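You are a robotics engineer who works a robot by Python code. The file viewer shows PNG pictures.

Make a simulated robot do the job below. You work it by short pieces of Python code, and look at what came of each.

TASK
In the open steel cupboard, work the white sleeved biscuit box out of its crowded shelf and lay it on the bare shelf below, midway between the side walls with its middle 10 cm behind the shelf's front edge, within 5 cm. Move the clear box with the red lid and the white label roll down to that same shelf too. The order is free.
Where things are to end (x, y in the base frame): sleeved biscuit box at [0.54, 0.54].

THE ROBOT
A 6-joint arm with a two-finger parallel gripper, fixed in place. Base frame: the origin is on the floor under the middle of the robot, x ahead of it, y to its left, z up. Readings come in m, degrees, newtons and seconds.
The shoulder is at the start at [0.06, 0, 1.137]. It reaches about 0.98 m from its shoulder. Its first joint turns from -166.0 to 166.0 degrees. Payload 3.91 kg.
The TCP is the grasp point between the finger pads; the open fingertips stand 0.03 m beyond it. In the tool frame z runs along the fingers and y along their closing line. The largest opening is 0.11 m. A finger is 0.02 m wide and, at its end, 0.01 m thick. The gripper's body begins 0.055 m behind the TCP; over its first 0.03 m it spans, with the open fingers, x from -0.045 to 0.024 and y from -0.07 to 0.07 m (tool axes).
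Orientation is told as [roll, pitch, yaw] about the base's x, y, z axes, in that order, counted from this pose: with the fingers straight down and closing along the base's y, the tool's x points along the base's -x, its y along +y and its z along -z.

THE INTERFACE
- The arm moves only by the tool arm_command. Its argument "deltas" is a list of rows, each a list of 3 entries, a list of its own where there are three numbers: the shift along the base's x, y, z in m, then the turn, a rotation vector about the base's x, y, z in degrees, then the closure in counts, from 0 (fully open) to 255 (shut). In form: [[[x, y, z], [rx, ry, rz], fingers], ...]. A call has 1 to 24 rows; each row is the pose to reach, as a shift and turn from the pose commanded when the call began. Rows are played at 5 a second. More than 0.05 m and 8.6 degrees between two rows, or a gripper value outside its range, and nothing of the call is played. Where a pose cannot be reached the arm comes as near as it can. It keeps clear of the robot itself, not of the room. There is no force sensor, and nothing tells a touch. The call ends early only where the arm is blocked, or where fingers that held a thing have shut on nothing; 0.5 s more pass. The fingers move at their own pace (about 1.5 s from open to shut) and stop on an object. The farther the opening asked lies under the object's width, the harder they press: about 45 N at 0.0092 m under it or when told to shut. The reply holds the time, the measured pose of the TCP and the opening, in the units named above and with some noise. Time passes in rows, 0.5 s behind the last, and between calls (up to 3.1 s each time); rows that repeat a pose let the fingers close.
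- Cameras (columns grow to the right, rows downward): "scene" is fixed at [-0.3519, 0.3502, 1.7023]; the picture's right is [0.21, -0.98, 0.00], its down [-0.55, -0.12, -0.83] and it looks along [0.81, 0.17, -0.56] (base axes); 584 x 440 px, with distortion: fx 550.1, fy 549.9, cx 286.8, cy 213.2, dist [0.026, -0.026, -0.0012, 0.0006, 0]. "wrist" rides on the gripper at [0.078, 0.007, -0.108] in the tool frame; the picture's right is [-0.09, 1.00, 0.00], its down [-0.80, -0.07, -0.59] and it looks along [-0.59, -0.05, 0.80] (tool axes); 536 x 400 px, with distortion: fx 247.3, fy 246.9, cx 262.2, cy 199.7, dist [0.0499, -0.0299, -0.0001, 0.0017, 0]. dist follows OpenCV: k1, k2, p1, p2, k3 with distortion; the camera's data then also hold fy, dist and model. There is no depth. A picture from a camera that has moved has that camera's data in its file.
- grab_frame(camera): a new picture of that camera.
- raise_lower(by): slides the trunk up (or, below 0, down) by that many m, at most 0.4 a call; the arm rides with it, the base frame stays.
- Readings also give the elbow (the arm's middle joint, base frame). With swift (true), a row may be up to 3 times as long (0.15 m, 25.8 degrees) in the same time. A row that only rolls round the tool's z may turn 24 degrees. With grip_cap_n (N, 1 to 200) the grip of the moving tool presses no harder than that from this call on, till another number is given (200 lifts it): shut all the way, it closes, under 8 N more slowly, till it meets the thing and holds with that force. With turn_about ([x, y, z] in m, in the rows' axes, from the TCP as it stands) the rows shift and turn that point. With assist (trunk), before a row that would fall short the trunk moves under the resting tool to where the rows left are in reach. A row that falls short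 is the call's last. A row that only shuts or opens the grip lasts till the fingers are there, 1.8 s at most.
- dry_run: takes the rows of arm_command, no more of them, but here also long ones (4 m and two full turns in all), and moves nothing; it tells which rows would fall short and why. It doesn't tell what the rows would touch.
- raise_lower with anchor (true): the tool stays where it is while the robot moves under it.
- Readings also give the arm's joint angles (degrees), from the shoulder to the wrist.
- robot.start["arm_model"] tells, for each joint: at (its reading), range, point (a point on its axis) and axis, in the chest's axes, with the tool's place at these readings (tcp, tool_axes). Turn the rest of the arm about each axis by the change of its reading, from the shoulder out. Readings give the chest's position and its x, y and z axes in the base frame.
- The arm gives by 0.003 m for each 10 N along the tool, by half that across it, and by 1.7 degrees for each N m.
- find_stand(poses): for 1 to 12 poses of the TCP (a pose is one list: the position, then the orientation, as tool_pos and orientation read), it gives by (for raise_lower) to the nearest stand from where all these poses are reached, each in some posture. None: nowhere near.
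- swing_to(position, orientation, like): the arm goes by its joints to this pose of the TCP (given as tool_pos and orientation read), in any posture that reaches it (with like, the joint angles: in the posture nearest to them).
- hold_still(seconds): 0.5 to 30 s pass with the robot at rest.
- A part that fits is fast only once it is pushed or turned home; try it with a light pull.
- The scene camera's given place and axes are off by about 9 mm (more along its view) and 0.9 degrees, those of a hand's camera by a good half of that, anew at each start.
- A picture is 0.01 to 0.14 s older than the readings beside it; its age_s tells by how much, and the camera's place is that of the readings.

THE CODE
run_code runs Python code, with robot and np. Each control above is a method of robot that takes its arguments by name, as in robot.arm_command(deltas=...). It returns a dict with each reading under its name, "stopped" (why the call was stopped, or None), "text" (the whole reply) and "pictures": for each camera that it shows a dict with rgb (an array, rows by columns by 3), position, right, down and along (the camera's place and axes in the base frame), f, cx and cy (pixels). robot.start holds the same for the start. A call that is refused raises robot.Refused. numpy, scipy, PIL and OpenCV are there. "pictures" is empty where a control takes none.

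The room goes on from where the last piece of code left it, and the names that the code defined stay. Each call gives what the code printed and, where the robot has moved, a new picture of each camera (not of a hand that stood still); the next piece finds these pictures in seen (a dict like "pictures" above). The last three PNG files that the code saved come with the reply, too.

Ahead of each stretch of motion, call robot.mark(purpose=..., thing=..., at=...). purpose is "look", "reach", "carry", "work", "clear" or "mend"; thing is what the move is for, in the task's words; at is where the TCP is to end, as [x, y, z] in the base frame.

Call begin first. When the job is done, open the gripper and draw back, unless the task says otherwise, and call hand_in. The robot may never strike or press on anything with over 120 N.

Request:
begin()

```text
The code runs in /workdir/runs/start0.
time: 0.0
tool_pos: [0.3565, 0.2382, 1.3989]
orientation: [-0.1, -0.1, 0.1]
width: 0.11
joint angles: [-38.8, -3.3, 0.0, 89.0, 0.0, 94.3, 38.8]
elbow: [0.0707, 0.0084, 1.5343]
trunk travel left (down, up): [-0.562, 0.048]
chest position: [-0.0007, -0.0001, 1.1368]
chest axes: [[1.0, -0.0001, 0.0], [0.0001, 1.0, 0.0], [0.0, 0.0, 1.0]]
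at 0 s; pictures: scene, wrist
```

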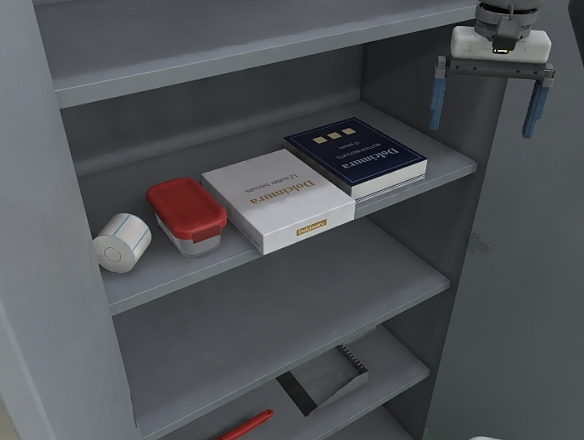

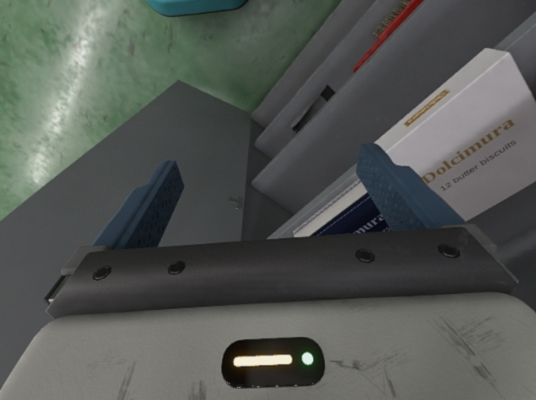

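```python
import json, cv2
from PIL import Image
s=robot.start
for k,v in s.items():
    if k!='pictures': print(k, ':', v)
for c,p in s['pictures'].items():
    print(c,{k:v for k,v in p.items() if k!='rgb'})
    im=Image.fromarray(p['rgb']); im.resize((im.width*3,im.height*3),Image.BICUBIC).save(f'{c}0.png')
print([m for m in dir(robot) if not m.startswith('_')])
```

```text
stopped : None
text : time: 0.0
tool_pos: [0.3565, 0.2382, 1.3989]
orientation: [-0.1, -0.1, 0.1]
width: 0.11
joint angles: [-38.8, -3.3, 0.0, 89.0, 0.0, 94.3, 38.8]
elbow: [0.0707, 0.0084, 1.5343]
trunk travel left (down, up): [-0.562, 0.048]
chest position: [-0.0007, -0.0001, 1.1368]
chest axes: [[1.0, -0.0001, 0.0], [0.0001, 1.0, 0.0], [0.0, 0.0, 1.0]]
time : 0.0
tool_pos : [0.3565, 0.2382, 1.3989]
orientation : [-0.1, -0.1, 0.1]
width : 0.11
joint angles : [-38.8, -3.3, 0.0, 89.0, 0.0, 94.3, 38.8]
elbow : [0.0707, 0.0084, 1.5343]
trunk travel left (down, up) : [-0.562, 0.048]
chest position : [-0.0007, -0.0001, 1.1368]
chest axes : [[1.0, -0.0001, 0.0], [0.0001, 1.0, 0.0], [0.0, 0.0, 1.0]]
arm_model : {'at': [-38.76, -3.31, 0.0, 89.03, -0.02, 94.26, 38.78], 'range': [[-164.0, 164.0], [-84.0, 118.0], [0.0, 0.0], [2.0, 147.0], [-164.0, 164.0], [-115.0, 115.0], [-172.0, 172.0]], 'point': [[0.06, 0.0, -0.1598], [0.06, -0.0001, 0.0002], [0.0546, -0.0044, 0.12], [0.0714, 0.0091, 0.4017], [0.1612, 0.0812, 0.4482], [0.3569, 0.2383, 0.467], [0.3569, 0.2383, 0.397]], 'axis': [[0.0, 0.0, -1.0], [-0.6261, 0.7798, 0.0], [0.0, 0.0, 0.0], [-0.6261, 0.7798, 0.0], [0.7776, 0.6243, 0.0747], [-0.626, 0.7798, -0.0003], [0.0005, 0.0, -1.0]], 'slides': [False, False, False, False, False, False, False], 'tcp': [0.357, 0.2383, 0.262], 'tool_axes': [[-1.0, 0.0004, -0.0005], [0.0004, 1.0, 0.0], [0.0005, 0.0, -1.0]]}
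scene {'position': array([-0.3519,  0.3502,  1.7023]), 'right': array([ 0.2092, -0.9779,  0.    ]), 'down': array([-0.5496, -0.1176, -0.8271]), 'along': array([ 0.8088,  0.173 , -0.562 ]), 'f': 550.1, 'cx': 286.8, 'cy': 213.2, 'fy': 549.9, 'dist': array([ 0.026 , -0.026 , -0.0012,  0.0006,  0.    ]), 'model': 'radial', 'age_s': 0.044}
wrist {'position': array([0.2787, 0.2447, 1.5071]), 'right': array([ 8.710e-02,  9.962e-01, -4.000e-04]), 'down': array([ 0.8009, -0.0698,  0.5946]), 'along': array([ 0.5924, -0.0522, -0.804 ]), 'f': 247.3, 'cx': 262.2, 'cy': 199.7, 'fy': 246.9, 'dist': array([ 0.0499, -0.0299, -0.0001,  0.0017,  0.    ]), 'model': 'radial', 'age_s': 0.036}
['Refused', 'start']
at 0 s; pictures: scene0.png, wrist0.png
```

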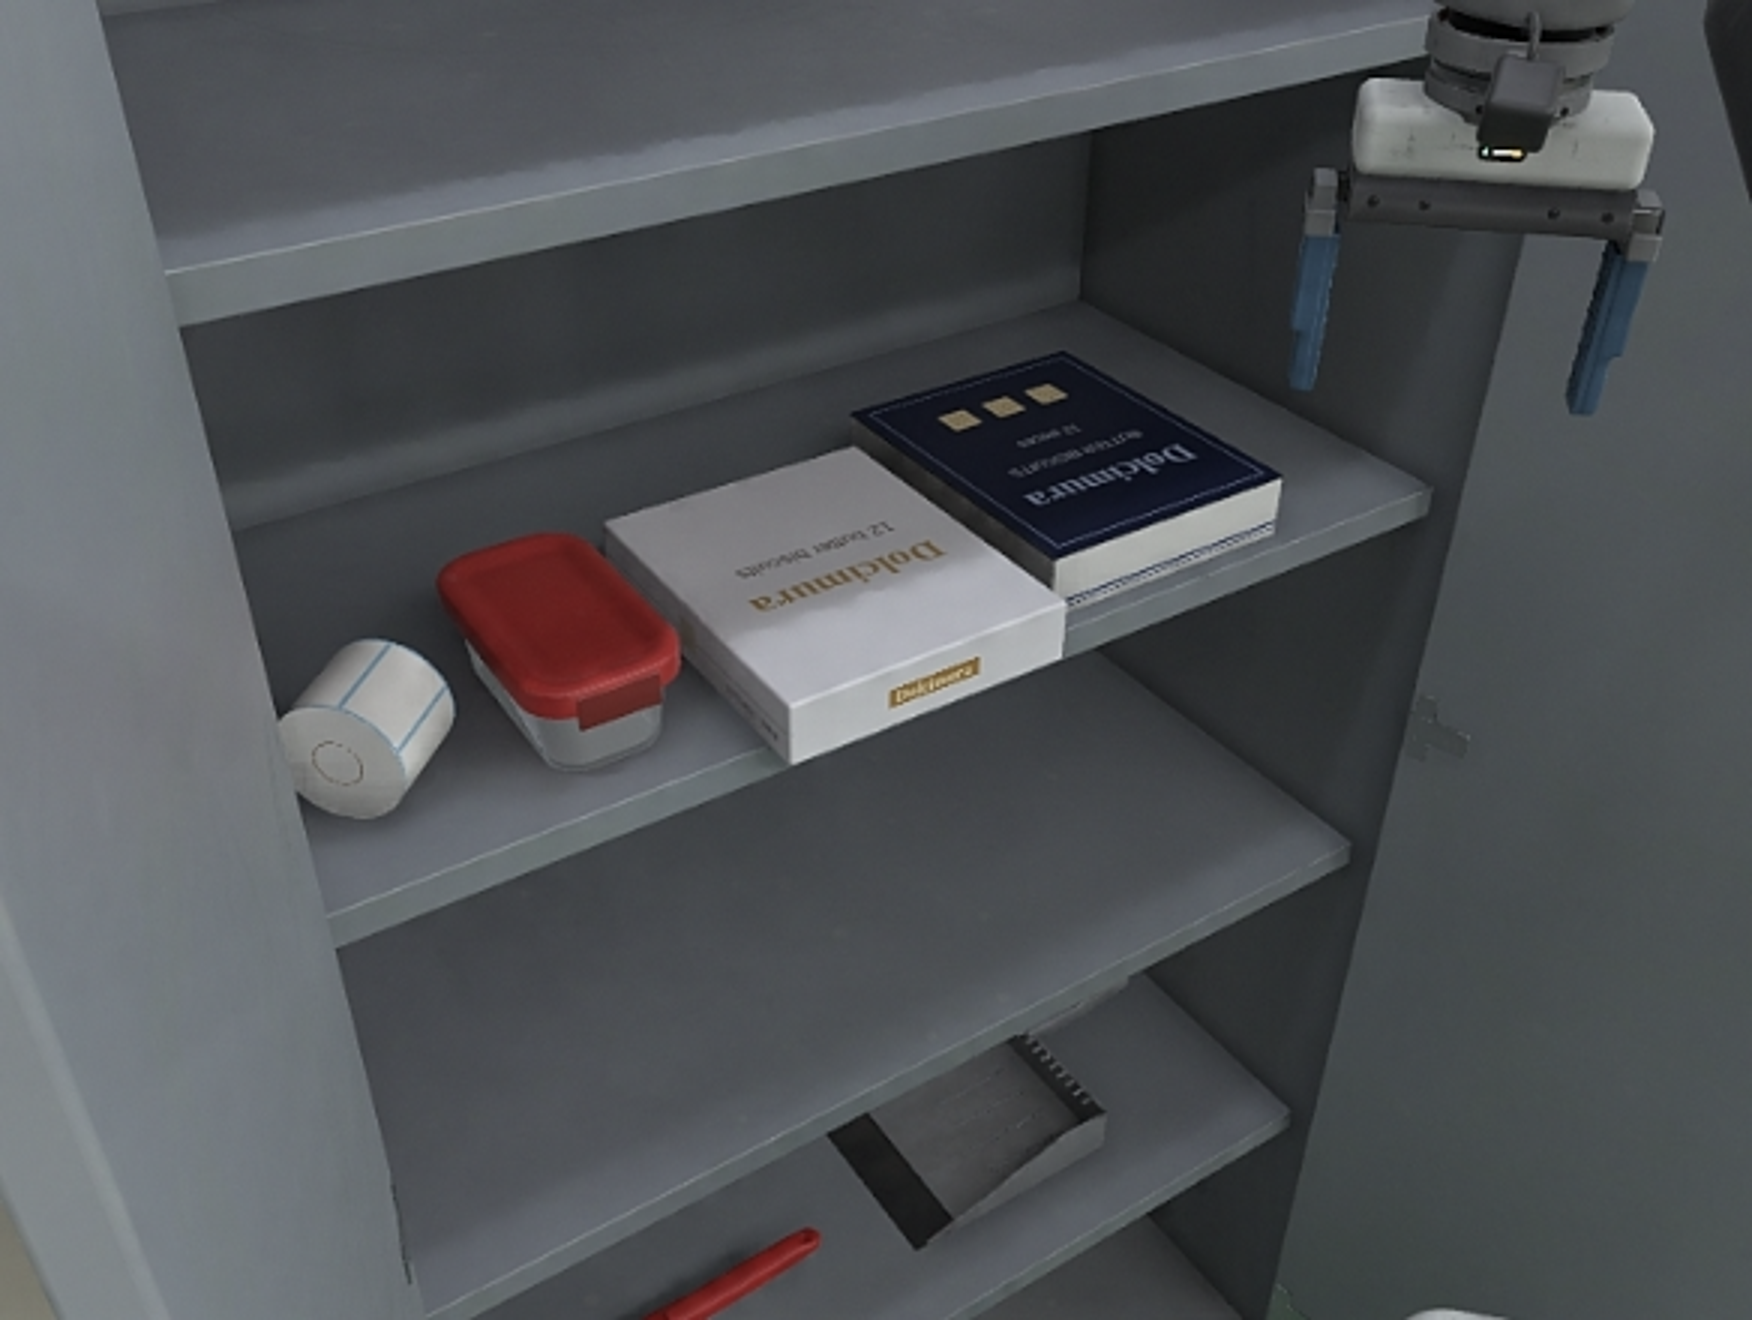

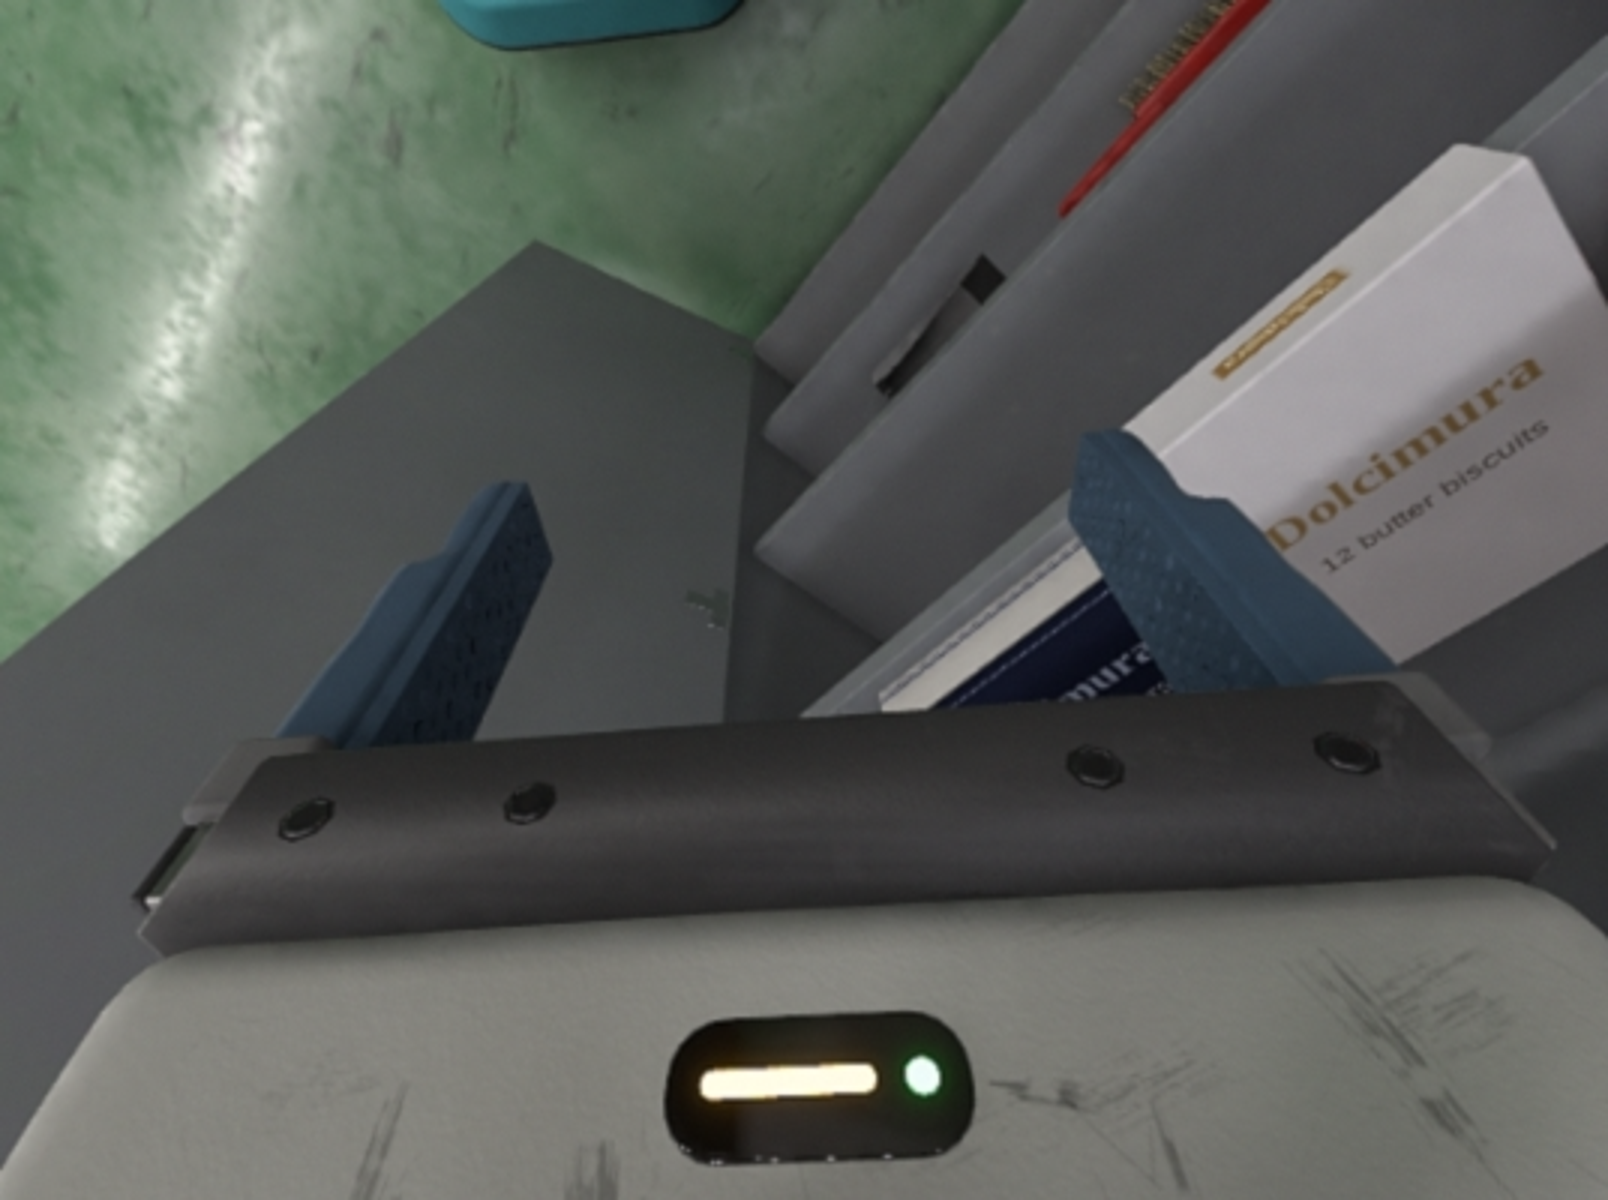

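```python
from scipy.spatial.transform import Rotation as Rot
from scipy.optimize import least_squares
np.set_printoptions(precision=4,suppress=True)
def Kof(p): return np.array([[p['f'],0,p['cx']],[0,p.get('fy',p['f']),p['cy']],[0,0,1.]])
def Rof(p): 
    R=np.array([p['right'],p['down'],p['along']]).T
    u,_,vt=np.linalg.svd(R); return u@vt
def ray(p,uv):
    n=cv2.undistortPoints(np.array([[uv]],float),Kof(p),np.array(p['dist'])).ravel()
    d=Rof(p)@np.array([n[0],n[1],1]); return np.array(p['position']),d/np.linalg.norm(d)
def proj(p,X):
    X=np.atleast_2d(np.array(X,float)); Xc=(X-np.array(p['position']))@Rof(p)
    return cv2.projectPoints(Xc,np.zeros(3),np.zeros(3),Kof(p),np.array(p['dist']))[0].reshape(-1,2)
def tri(obs):
    A=np.zeros((3,3));b=np.zeros(3);rs=[]
    for p,uv in obs:
        o,d=ray(p,uv);M=np.eye(3)-np.outer(d,d);A+=M;b+=M@o;rs.append((o,M))
    X=np.linalg.solve(A,b); return X,[round(float(np.linalg.norm(M@(X-o))),4) for o,M in rs]
def onz(p,uv,z):
    o,d=ray(p,uv); return o+d*(z-o[2])/d[2]
def u3(U,k=3): return (np.array(U,float)+.5)/k-.5
def avg(cam,n=6):
    fr=[robot.grab_frame(camera=cam)['pictures'][cam] for _ in range(n)]
    p=dict(fr[-1]); p['rgb']=np.mean([f['rgb'].astype(float) for f in fr],0).round().astype(np.uint8)
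    for k in ('position','right','down','along'): p[k]=np.mean([f[k] for f in fr],0)
    return p
def crop(p,x0,y0,x1,y1,k,name,gamma=1.0,pts=None,lines=None,step=10):
    im=p['rgb'][y0:y1,x0:x1]; im=(255*(im/255.)**gamma).astype(np.uint8)
    im=cv2.resize(im,None,fx=k,fy=k,interpolation=cv2.INTER_CUBIC).copy()
    f=lambda q:(int(round((q[0]-x0+.5)*k-.5)),int(round((q[1]-y0+.5)*k-.5)))
    for x in range((x0+step-1)//step*step,x1,step):
        X=f((x,0))[0]; cv2.line(im,(X,0),(X,8),(255,255,0),1); cv2.putText(im,str(x),(X-12,20),0,.38,(255,255,0),1)
    for y in range((y0+step-1)//step*step,y1,step):
        Y=f((0,y))[1]; cv2.line(im,(0,Y),(8,Y),(255,255,0),1); cv2.putText(im,str(y),(10,Y+4),0,.38,(255,255,0),1)
    if pts is not None:
        for q in pts: cv2.circle(im,f(q),3,(0,255,0),1)
    if lines is not None:
        for L in lines:
            L=np.array(L,float); P=np.concatenate([np.linspace(a,b,12) for a,b in zip(L[:-1],L[1:])])
            Xc=(P-p['position'])@Rof(p); ok=(Xc[:,2]>0.02)&(np.hypot(Xc[:,0],Xc[:,1])<1.5*Xc[:,2])
            Q=proj(p,P)
            for i in range(len(P)-1):
                if ok[i] and ok[i+1]: cv2.line(im,f(Q[i]),f(Q[i+1]),(0,255,0),1,cv2.LINE_AA)
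    Image.fromarray(im).save(name)
S0=avg('scene');W0=avg('wrist')
for n,a,b in [('wFLT',(790,705),(1528,158)),('wFLB',(791,763),(1458,144)),('low R',(1349,845),(757,550)),('low2 R',(1288,1110),(765,437)),('hinge',(1440,735),(708,605)),('brush',(820,1237),(1063,212)),('blueFRB',(1274,535),(880,695)),('dust',(921,1249),(985,256))]:
    print(n,*tri([(S0,u3(a)),(W0,u3(b))]))
print(proj(S0,[[0.3565,0.2382+.06,1.369],[0.3565,0.2382-.06,1.369]])*3+1)
crop(S0,80,160,280,320,8,'a.png',.8)
crop(S0,190,90,490,270,6,'b.png',.8)
crop(W0,236,0,536,250,5,'c.png',.8)
```

```text
wFLT [0.3421 0.5348 1.1677] [0.0053, 0.0053]
wFLB [0.3416 0.5347 1.1281] [0.0055, 0.0055]
low R [0.7151 0.1751 0.8186] [0.0026, 0.0026]
low2 R [0.7362 0.1738 0.4748] [0.0034, 0.0034]
hinge [0.6776 0.1372 0.9647] [0.0006, 0.0006]
brush [0.4653 0.5544 0.5362] [0.0062, 0.0062]
blueFRB [0.6356 0.2783 1.1401] [0.0021, 0.0021]
dust [0.5179 0.4805 0.4724] [0.0041, 0.0041]
[[1299.9182  403.6193]
 [1579.9233  428.1457]]
at 0 s; pictures: a.png, b.png, c.png
```

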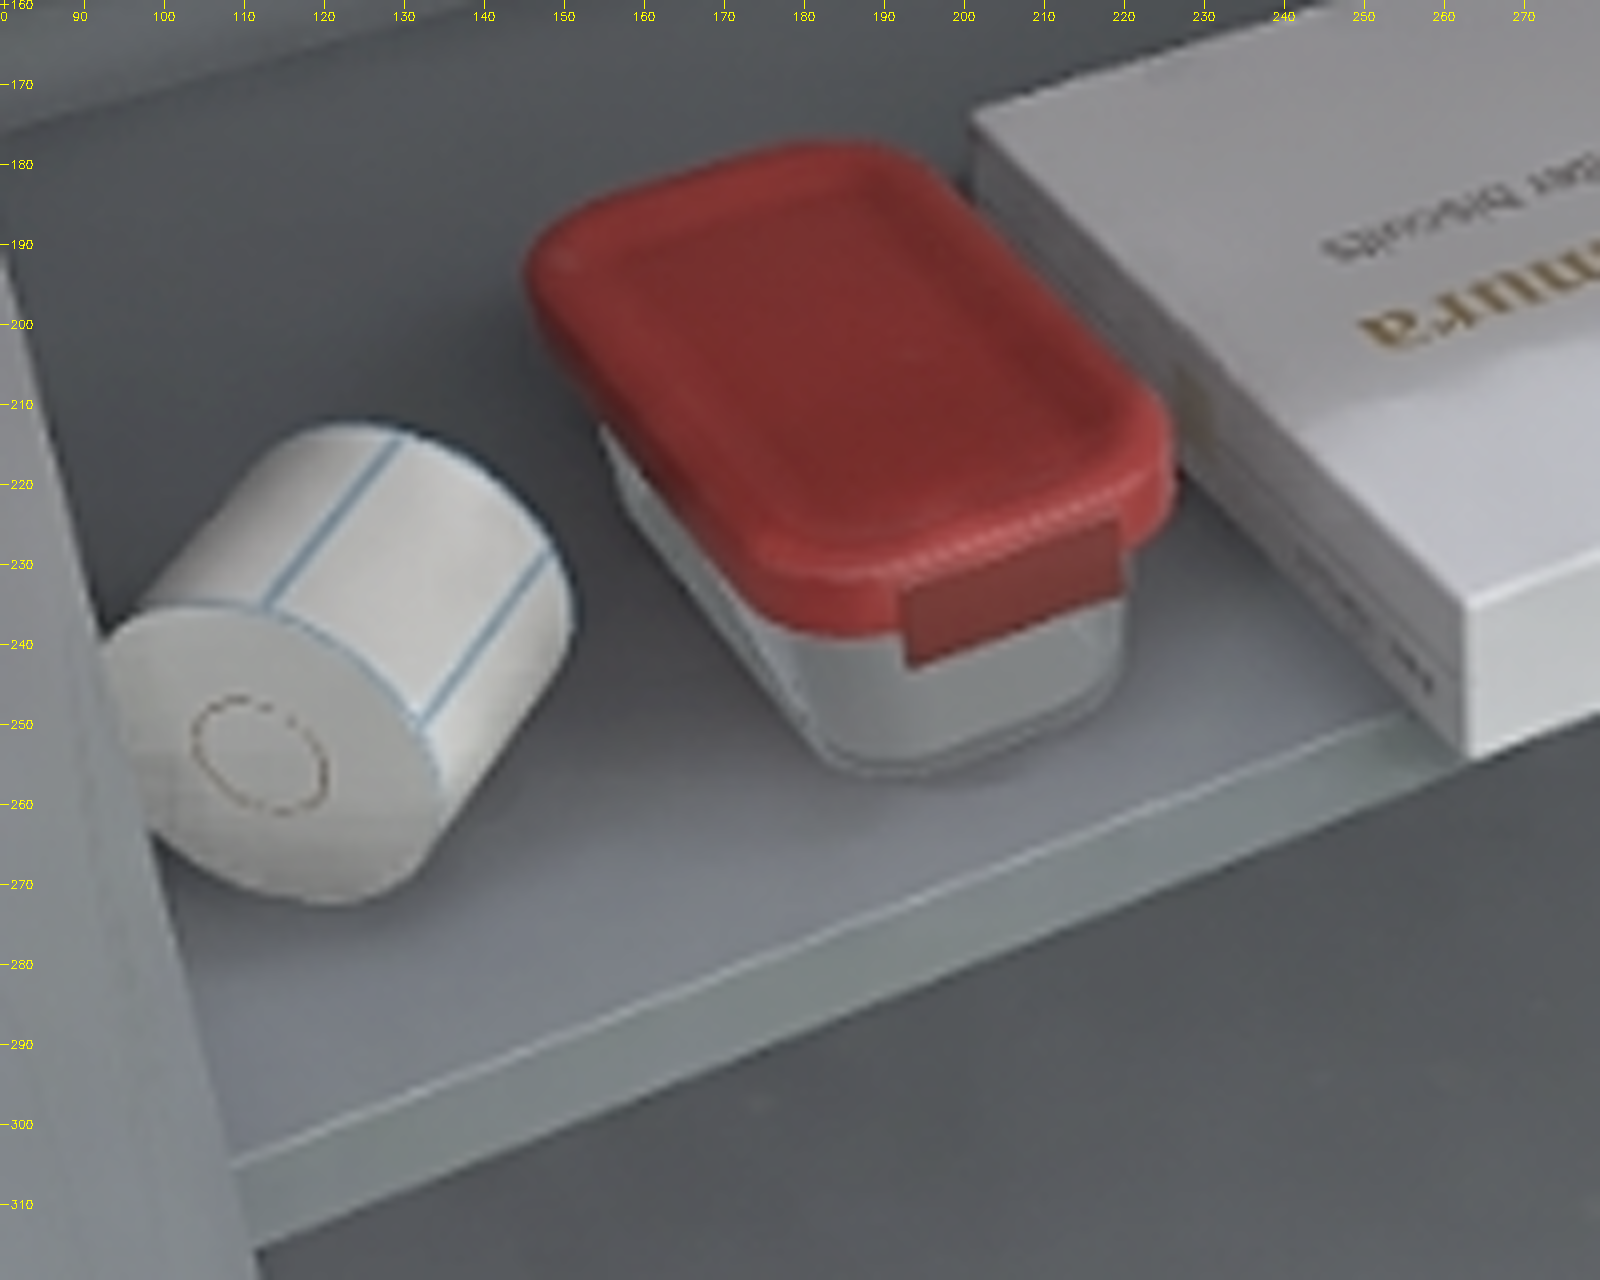

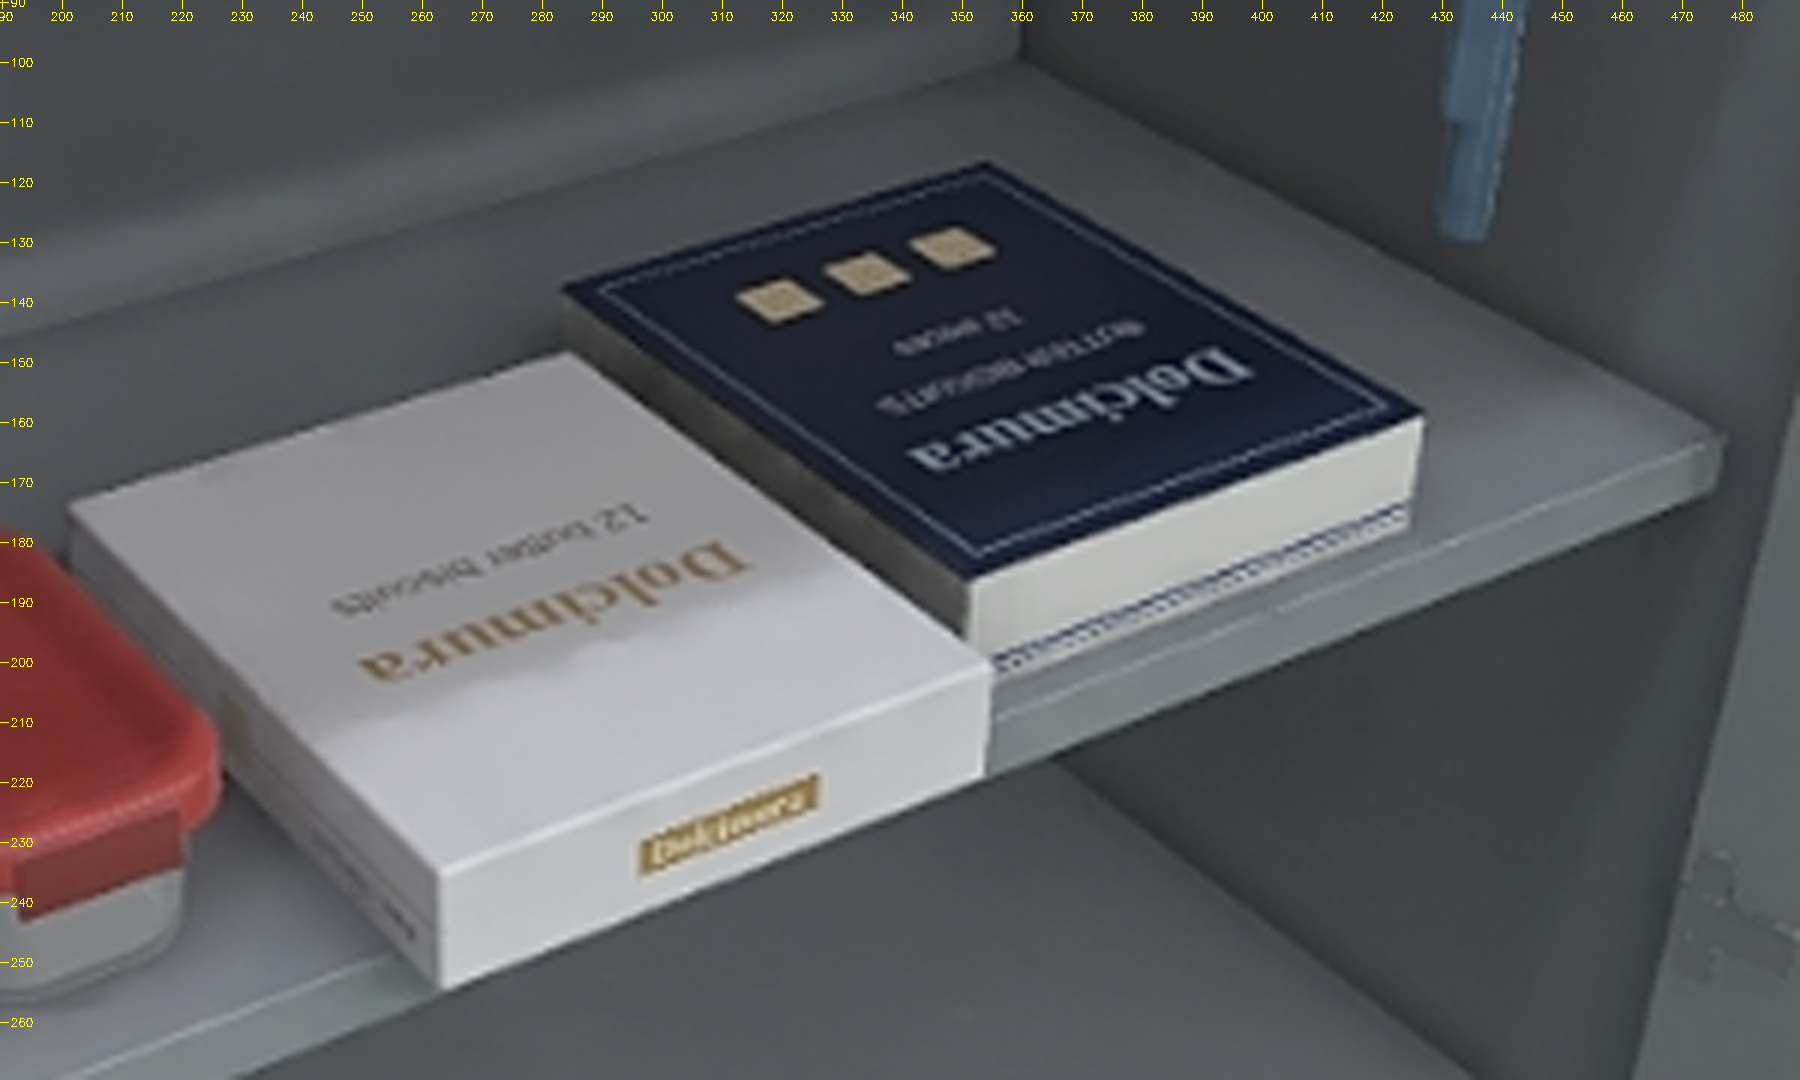

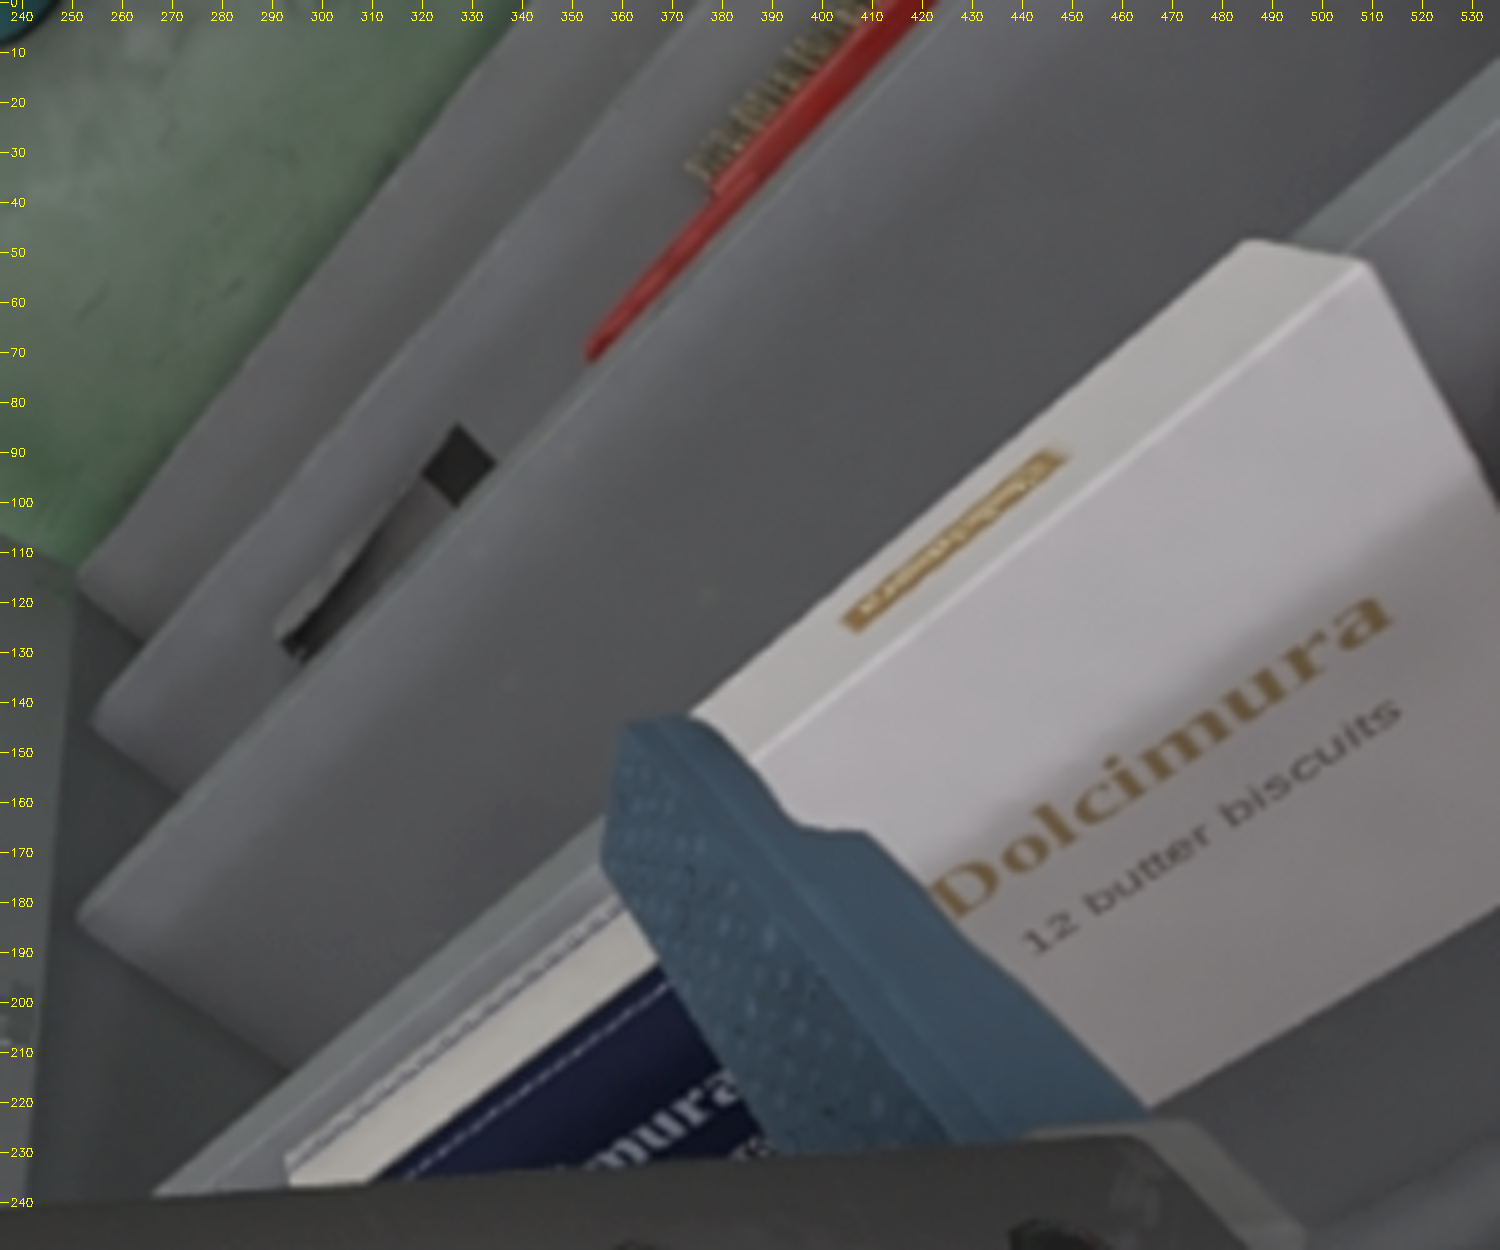

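```python
crop(S0,410,0,584,150,9,'a.png',.7)
crop(S0,330,140,540,440,5,'b.png',.7)
crop(S0,0,0,220,440,3,'c.png',.8,step=20)
for n,uv in [('FL',(108.5,305)),('FR',(477,162)),('BR',(359.5,99.5)),('BL',(80,176)),('mid',(255,248.5))]:
    print(n,onz(S0,uv,1.135))
```

```text
FL [0.1745 0.7309 1.135 ]
FR [0.7371 0.1715 1.135 ]
BR [1.0246 0.4492 1.135 ]
BL [0.5078 0.9636 1.135 ]
mid [0.3503 0.5549 1.135 ]
at 0 s; pictures: a.png, b.png, c.png
```

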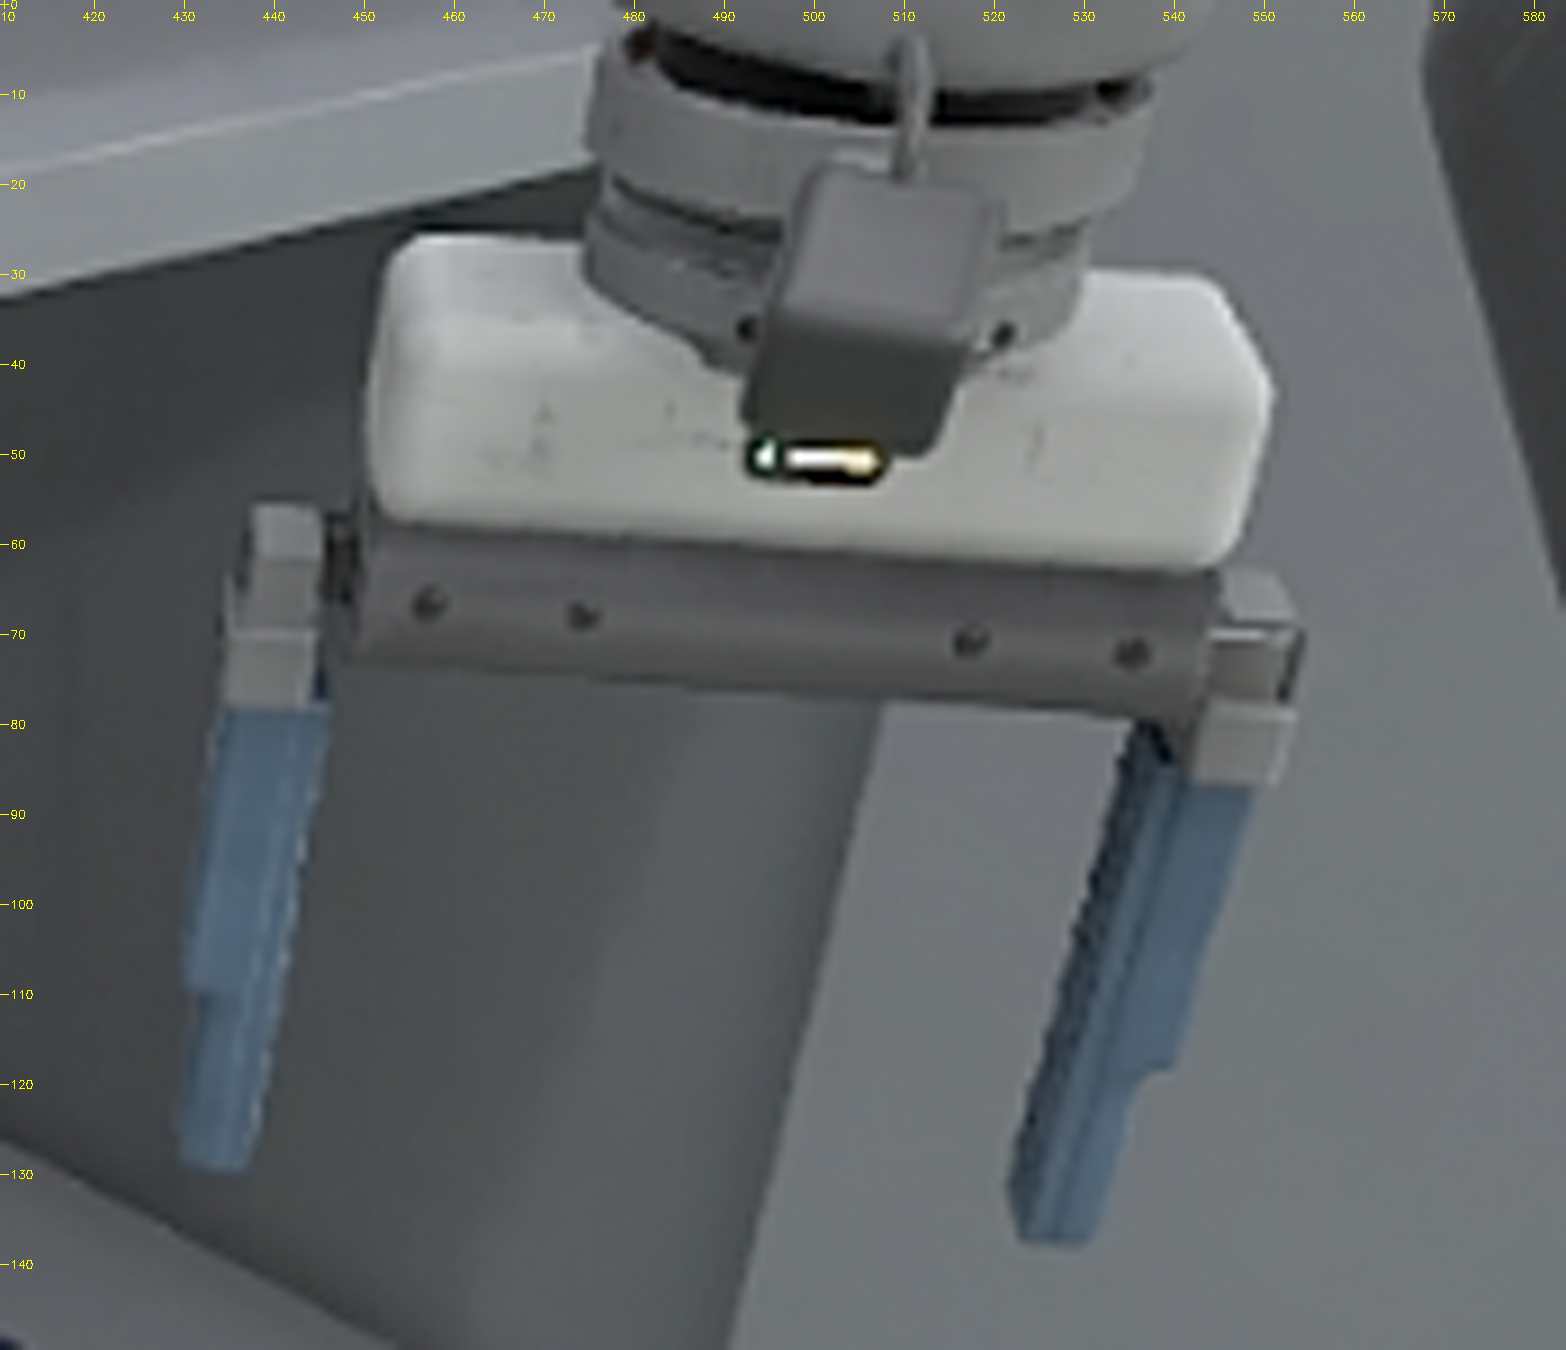

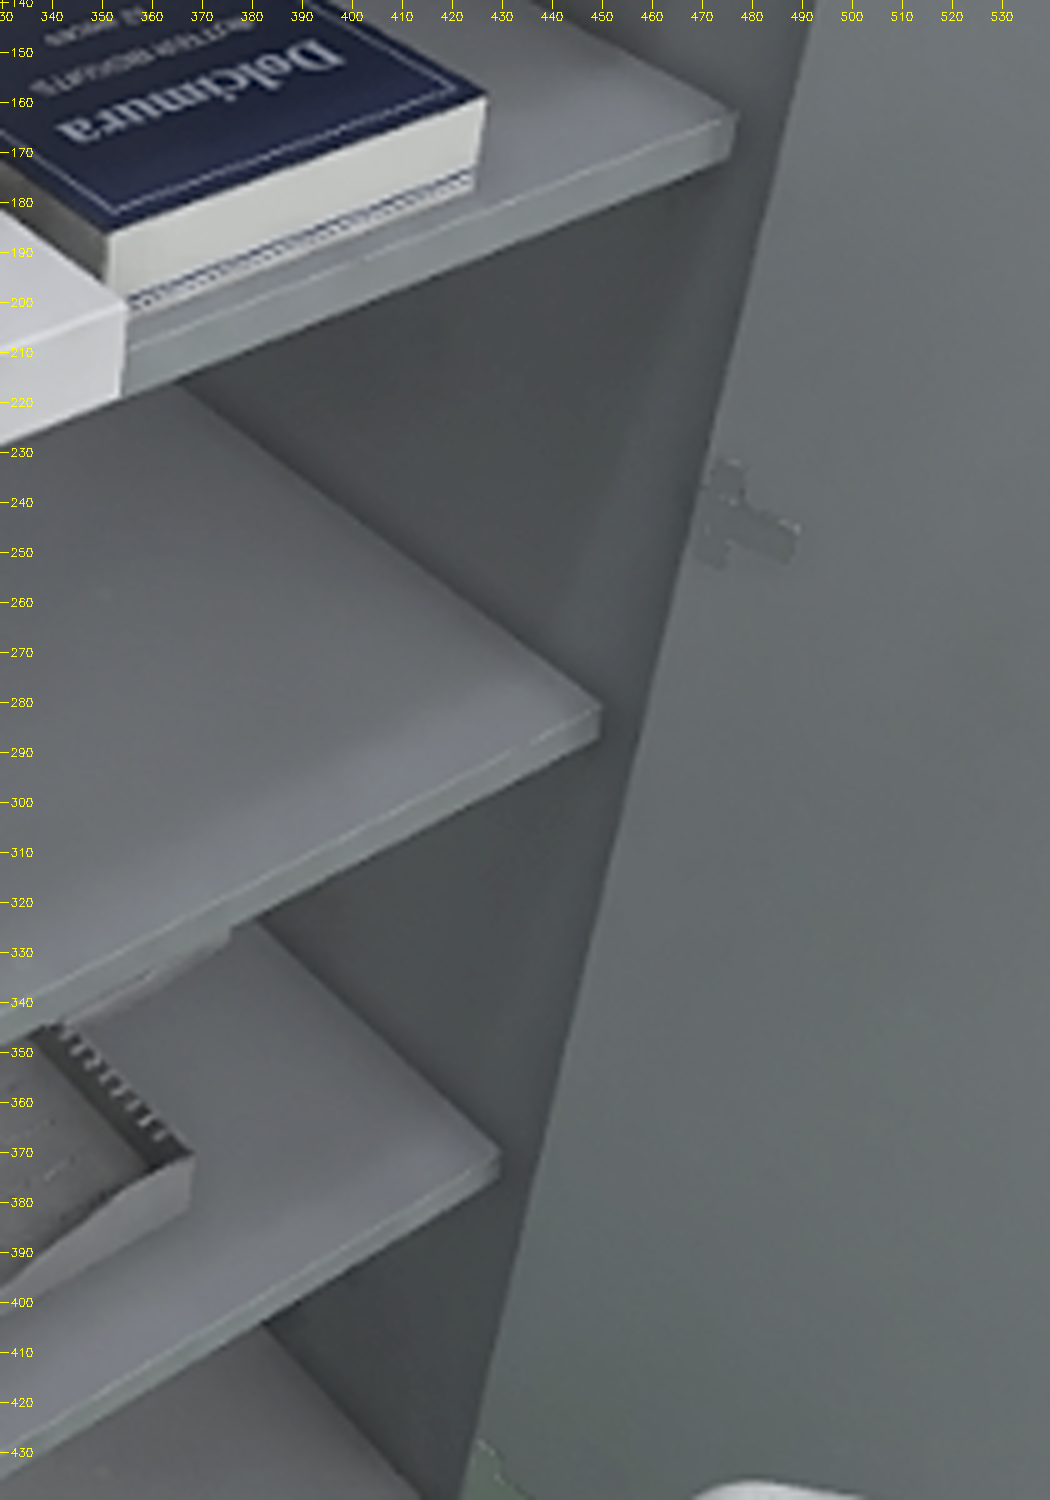

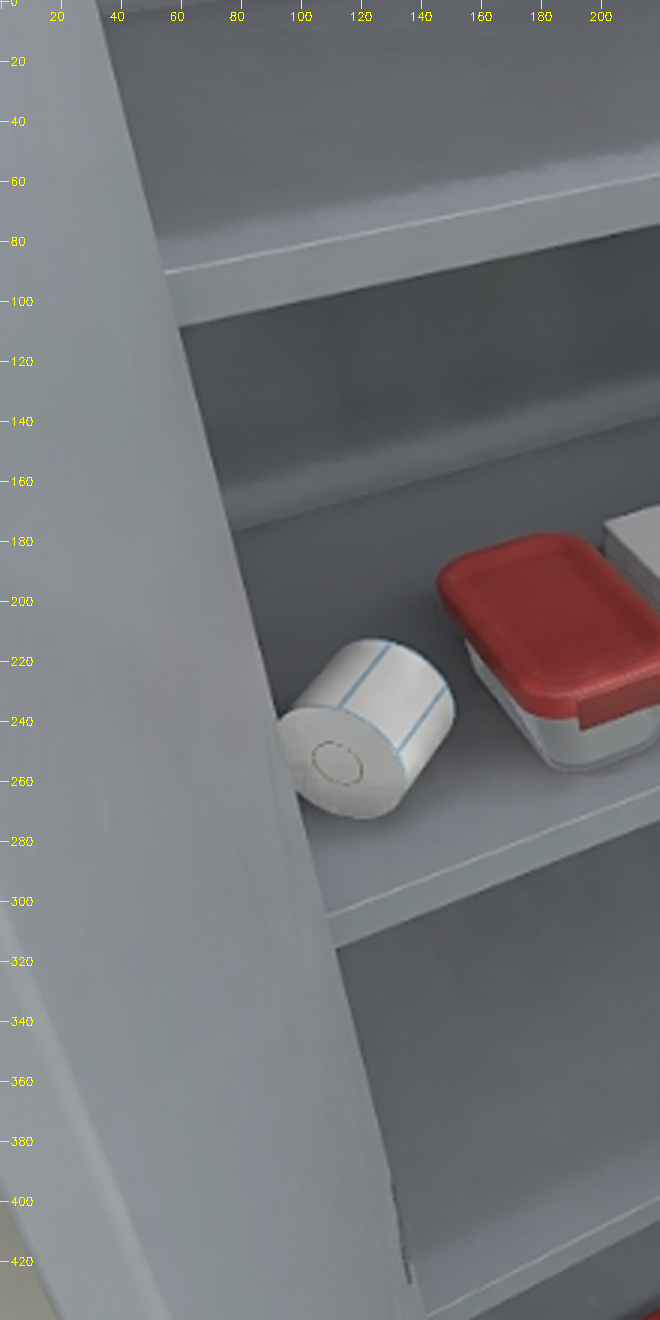

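```python
R0=np.diag([-1.,1,-1])
def Rtool(o): return Rot.from_euler('xyz',o,degrees=True).as_matrix()@R0
def ori(R): return Rot.from_matrix(R@R0.T).as_euler('xyz',degrees=True)
def corr(p,c):
    q=dict(p);R=Rof(p); q['position']=np.array(p['position'])+R@c[:3]
    R2=R@Rot.from_rotvec(c[3:]).as_matrix(); q['right'],q['down'],q['along']=R2.T; return q
P0=dict(th=np.radians(45),a0=.65,bR=-.4,aB=1.04,zU=1.42,zS=1.13,zD=.81,zL=.47,t=.025,wa=.62,wb=.135,wy=0.,wL=.24,wW=.19,wH=.045,aF=.62)
def Cw(P,a,b,z): c,s=np.cos(P['th']),np.sin(P['th']); return np.array([a*c-b*s,a*s+b*c,z])
def wbox(P,i,j,k):
    c,s=np.cos(P['wy']),np.sin(P['wy']); da,db=i*P['wL'],-j*P['wW']
    return Cw(P,P['wa']+da*c-db*s,P['wb']+da*s+db*c,P['zS']+k*P['wH'])
T0=np.array([0.3564,0.2382,1.3988]);RT0=Rtool([0,-0.03,0])
tp=lambda v:T0+RT0@np.array(v)
PT=[ # cam, pixel, fn, sigma
 (S0,'s',(262.8,234.6),lambda P:wbox(P,0,0,1),.6),(S0,'s',(263.3,254.8),lambda P:wbox(P,0,0,0),.6),
 (S0,'s',(355.2,200.2),lambda P:wbox(P,0,1,1),.6),(S0,'s',(353.8,219),lambda P:wbox(P,0,1,0),.6),
 (S0,'s',(200.5,173.8),lambda P:wbox(P,1,0,1),.6),(S0,'s',(284.5,148),lambda P:wbox(P,1,1,1),.6),
 (W0,'w',(509,51.5),lambda P:wbox(P,0,0,1),.7),(W0,'w',(485.3,46.8),lambda P:wbox(P,0,0,0),.7),
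 (S0,'s',(477.4,162.2),lambda P:Cw(P,P['a0'],P['bR'],P['zS']),.6),(S0,'s',(359.5,99.5),lambda P:Cw(P,P['aB'],P['bR'],P['zS']),1),
 (S0,'s',(450,280.8),lambda P:Cw(P,P['a0'],P['bR'],P['zD']),.6),(S0,'s',(429.8,370),lambda P:Cw(P,P['a0'],P['bR'],P['zL']),.6),
 (W0,'w',(251,183.5),lambda P:Cw(P,P['a0'],P['bR'],P['zD']),1),(W0,'w',(254,144.5),lambda P:Cw(P,P['a0'],P['bR'],P['zL']),1),
 (S0,'s',(433.2,129.5),lambda P:tp([.01,.06,.03]),1.2),(S0,'s',(526.8,138),lambda P:tp([.01,-.06,.03]),1.2),
]
edge=lambda z,dt=0:(lambda P:(Cw(P,P['a0'],-.2,P[z]-dt*P['t']),Cw(P,P['a0'],.2,P[z]-dt*P['t'])))
LN=[(S0,'s',[(108.5,305),(180,276.8),(250,250.3),(360,208.3),(430,180.5)],edge('zS')),
 (S0,'s',[(111.3,315.6),(180,287.5),(366,216),(475.5,171.3)],edge('zS',1)),
 (S0,'s',[(54.5,90.2),(219,57.5),(410,19),(476,4.8)],edge('zU')),
 (S0,'s',[(59.5,108.3),(219,73.8),(410,32.7),(475,17.8)],edge('zU',1)),
 (S0,'s',[(142,438),(219,398.5),(330,342.3)],edge('zD')),
 (S0,'s',[(330,429.5)],edge('zL')),
 (W0,'w',[(535,24),(505,49),(277,237),(350,177)],edge('zS')),
 (W0,'w',[(535,11.5),(493.5,48),(266,238),(356,162.5)],edge('zS',1)),
 (W0,'w',[(374,142),(430,94)],lambda P:(wbox(P,0,0,0),wbox(P,0,1,0))),
 (W0,'w',[(386,151.5),(450,99.8)],lambda P:(wbox(P,0,0,1),wbox(P,0,1,1))),
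 (W0,'w',[(465.5,221),(535,181)],lambda P:(wbox(P,1,0,1),wbox(P,1,1,1))),
 (W0,'w',[(535,101)],lambda P:(wbox(P,0,0,1),wbox(P,1,0,1))),
 (S0,'s',[(507.8,78),(490.5,149),(460,274),(421.5,439)],lambda P:(Cw(P,P['aF'],P['bR'],.5),Cw(P,P['aF'],P['bR'],1.2))),
]
FP=[[(S0,'s',(457.2,66.7)),(W0,'w',u3((1347,752)))],[(S0,'s',(474.3,68)),(W0,'w',u3((1095,765)))],[(S0,'s',(517.3,70.8)),(W0,'w',u3((529,802)))],[(S0,'s',(535.3,72)),(W0,'w',u3((305,818)))],
 [(S0,'s',u3((921,1249))),(W0,'w',(327.2,84.3))],[(S0,'s',(311,227)),(W0,'w',(425.8,108))]]
def bundle(P0,extra=None):
    keys=list(P0); X0=[tri([(p,uv) for p,_,uv in f])[0] for f in FP]
    x0=np.r_[np.zeros(12),[P0[k] for k in keys],np.ravel(X0)]
    def res(x):
        C={'s':x[:6],'w':x[6:12]};P=dict(zip(keys,x[12:]));X=x[12+len(keys):].reshape(-1,3);cc={}
        def cam(p,k):
            if id(p) not in cc: cc[id(p)]=corr(p,C[k])
            return cc[id(p)]
        r=list(x[:6]/np.array([.005,.005,.008,.009,.009,.009]))+list(x[6:12]/np.array([.003,.003,.004,.005,.005,.005]))
        for p,k,uv,f,sg in PT: r+=list((proj(cam(p,k),f(P))[0]-uv)/sg)
        for p,k,uvs,f in LN:
            q=cam(p,k);A,B=f(P);n=np.cross(A-q['position'],B-q['position']);n/=np.linalg.norm(n)
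            for uv in uvs: r.append(ray(q,uv)[1]@n*q['f']/.6)
        for f,Xi in zip(FP,X):
            for p,k,uv in f: r+=list((proj(cam(p,k),Xi)[0]-uv)/.8)
        r.append((P['a0']+.1-.54*(np.cos(P['th'])+np.sin(P['th'])))/.01)
        return np.array(r)
    o=least_squares(res,x0,x_scale=.01,loss='soft_l1',f_scale=2);sd=np.sqrt(np.diag(np.linalg.inv(o.jac.T@o.jac)))
    print('cost',o.cost,len(o.fun),'max',np.abs(o.fun).max(),np.abs(o.fun).argmax());print('cs',o.x[:6],'cw',o.x[6:12])
    print({k:(round(float(v),4),round(float(s),4)) for k,v,s in zip(keys,o.x[12:],sd[12:])})
    return o.x[:6],o.x[6:12],dict(zip(keys,o.x[12:])),o.x[12+len(keys):].reshape(-1,3),o
cs,cw,P,X,o=bundle(P0)
print(np.degrees(P['th']));print((X[:4]-T0)@RT0);print(o.fun.round(1))
```

```text
cost 10.599810431522215 109 max 2.1566230323546924 51
cs [ 0.0001  0.0048 -0.0036 -0.0092 -0.0009 -0.0039] cw [-0.0025  0.0001  0.0018 -0.0017  0.0026  0.006 ]
{'th': (0.7854, 0.0048), 'a0': (0.6494, 0.0046), 'bR': (-0.4152, 0.0077), 'aB': (1.0534, 0.0096), 'zU': (1.4522, 0.002), 'zS': (1.1103, 0.0046), 'zD': (0.768, 0.0083), 'zL': (0.4279, 0.0122), 't': (0.0225, 0.0006), 'wa': (0.6255, 0.0044), 'wb': (0.1384, 0.0036), 'wy': (0.0026, 0.004), 'wL': (0.2366, 0.003), 'wW': (0.1947, 0.0024), 'wH': (0.0422, 0.001), 'aF': (0.6255, 0.0046)}
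45.002515119207814
[[ 0.0251  0.046  -0.0641]
 [ 0.0248  0.0259 -0.0638]
 [ 0.0242 -0.0241 -0.0635]
 [ 0.0244 -0.0445 -0.0637]]
[ 0.   1.  -0.5 -1.  -0.1 -0.4 -0.8  0.   0.5 -0.3  0.5  1.2  0.2  1.
  0.3  0.4  0.2 -0.  -0.3  0.3  0.1 -0.3  0.3  0.3  0.2 -0.1 -0.1  0.5
 -0.   0.3 -0.   0.1  0.2  0.3  0.2 -0.1  0.7  0.5 -0.2 -0.4  0.1  0.2
  0.4  0.3 -0.4  0.5 -0.2 -0.9  0.3 -0.4  1.  -2.2  0.  -0.  -0.1 -0.6
  0.3 -0.1  0.5 -0.4  0.4  0.   0.2 -0.4  0.1 -0.2 -0.5  0.8  0.6  0.1
  0.7 -0.3 -0.1  0.1  0.4  0.2  0.1  0.2  0.   0.4 -0.  -0.  -0.4  0.7
 -0.2 -0.4 -0.  -0.1 -0.2 -0.3 -0.1 -0.1 -0.1  0.1 -0.   0.  -0.   0.
 -0.   0.  -0.3 -0.1 -0.4 -0.1 -0.  -0.  -0.  -0.  -1.4]
at 0 s; pictures: none, as the robot has not moved
```

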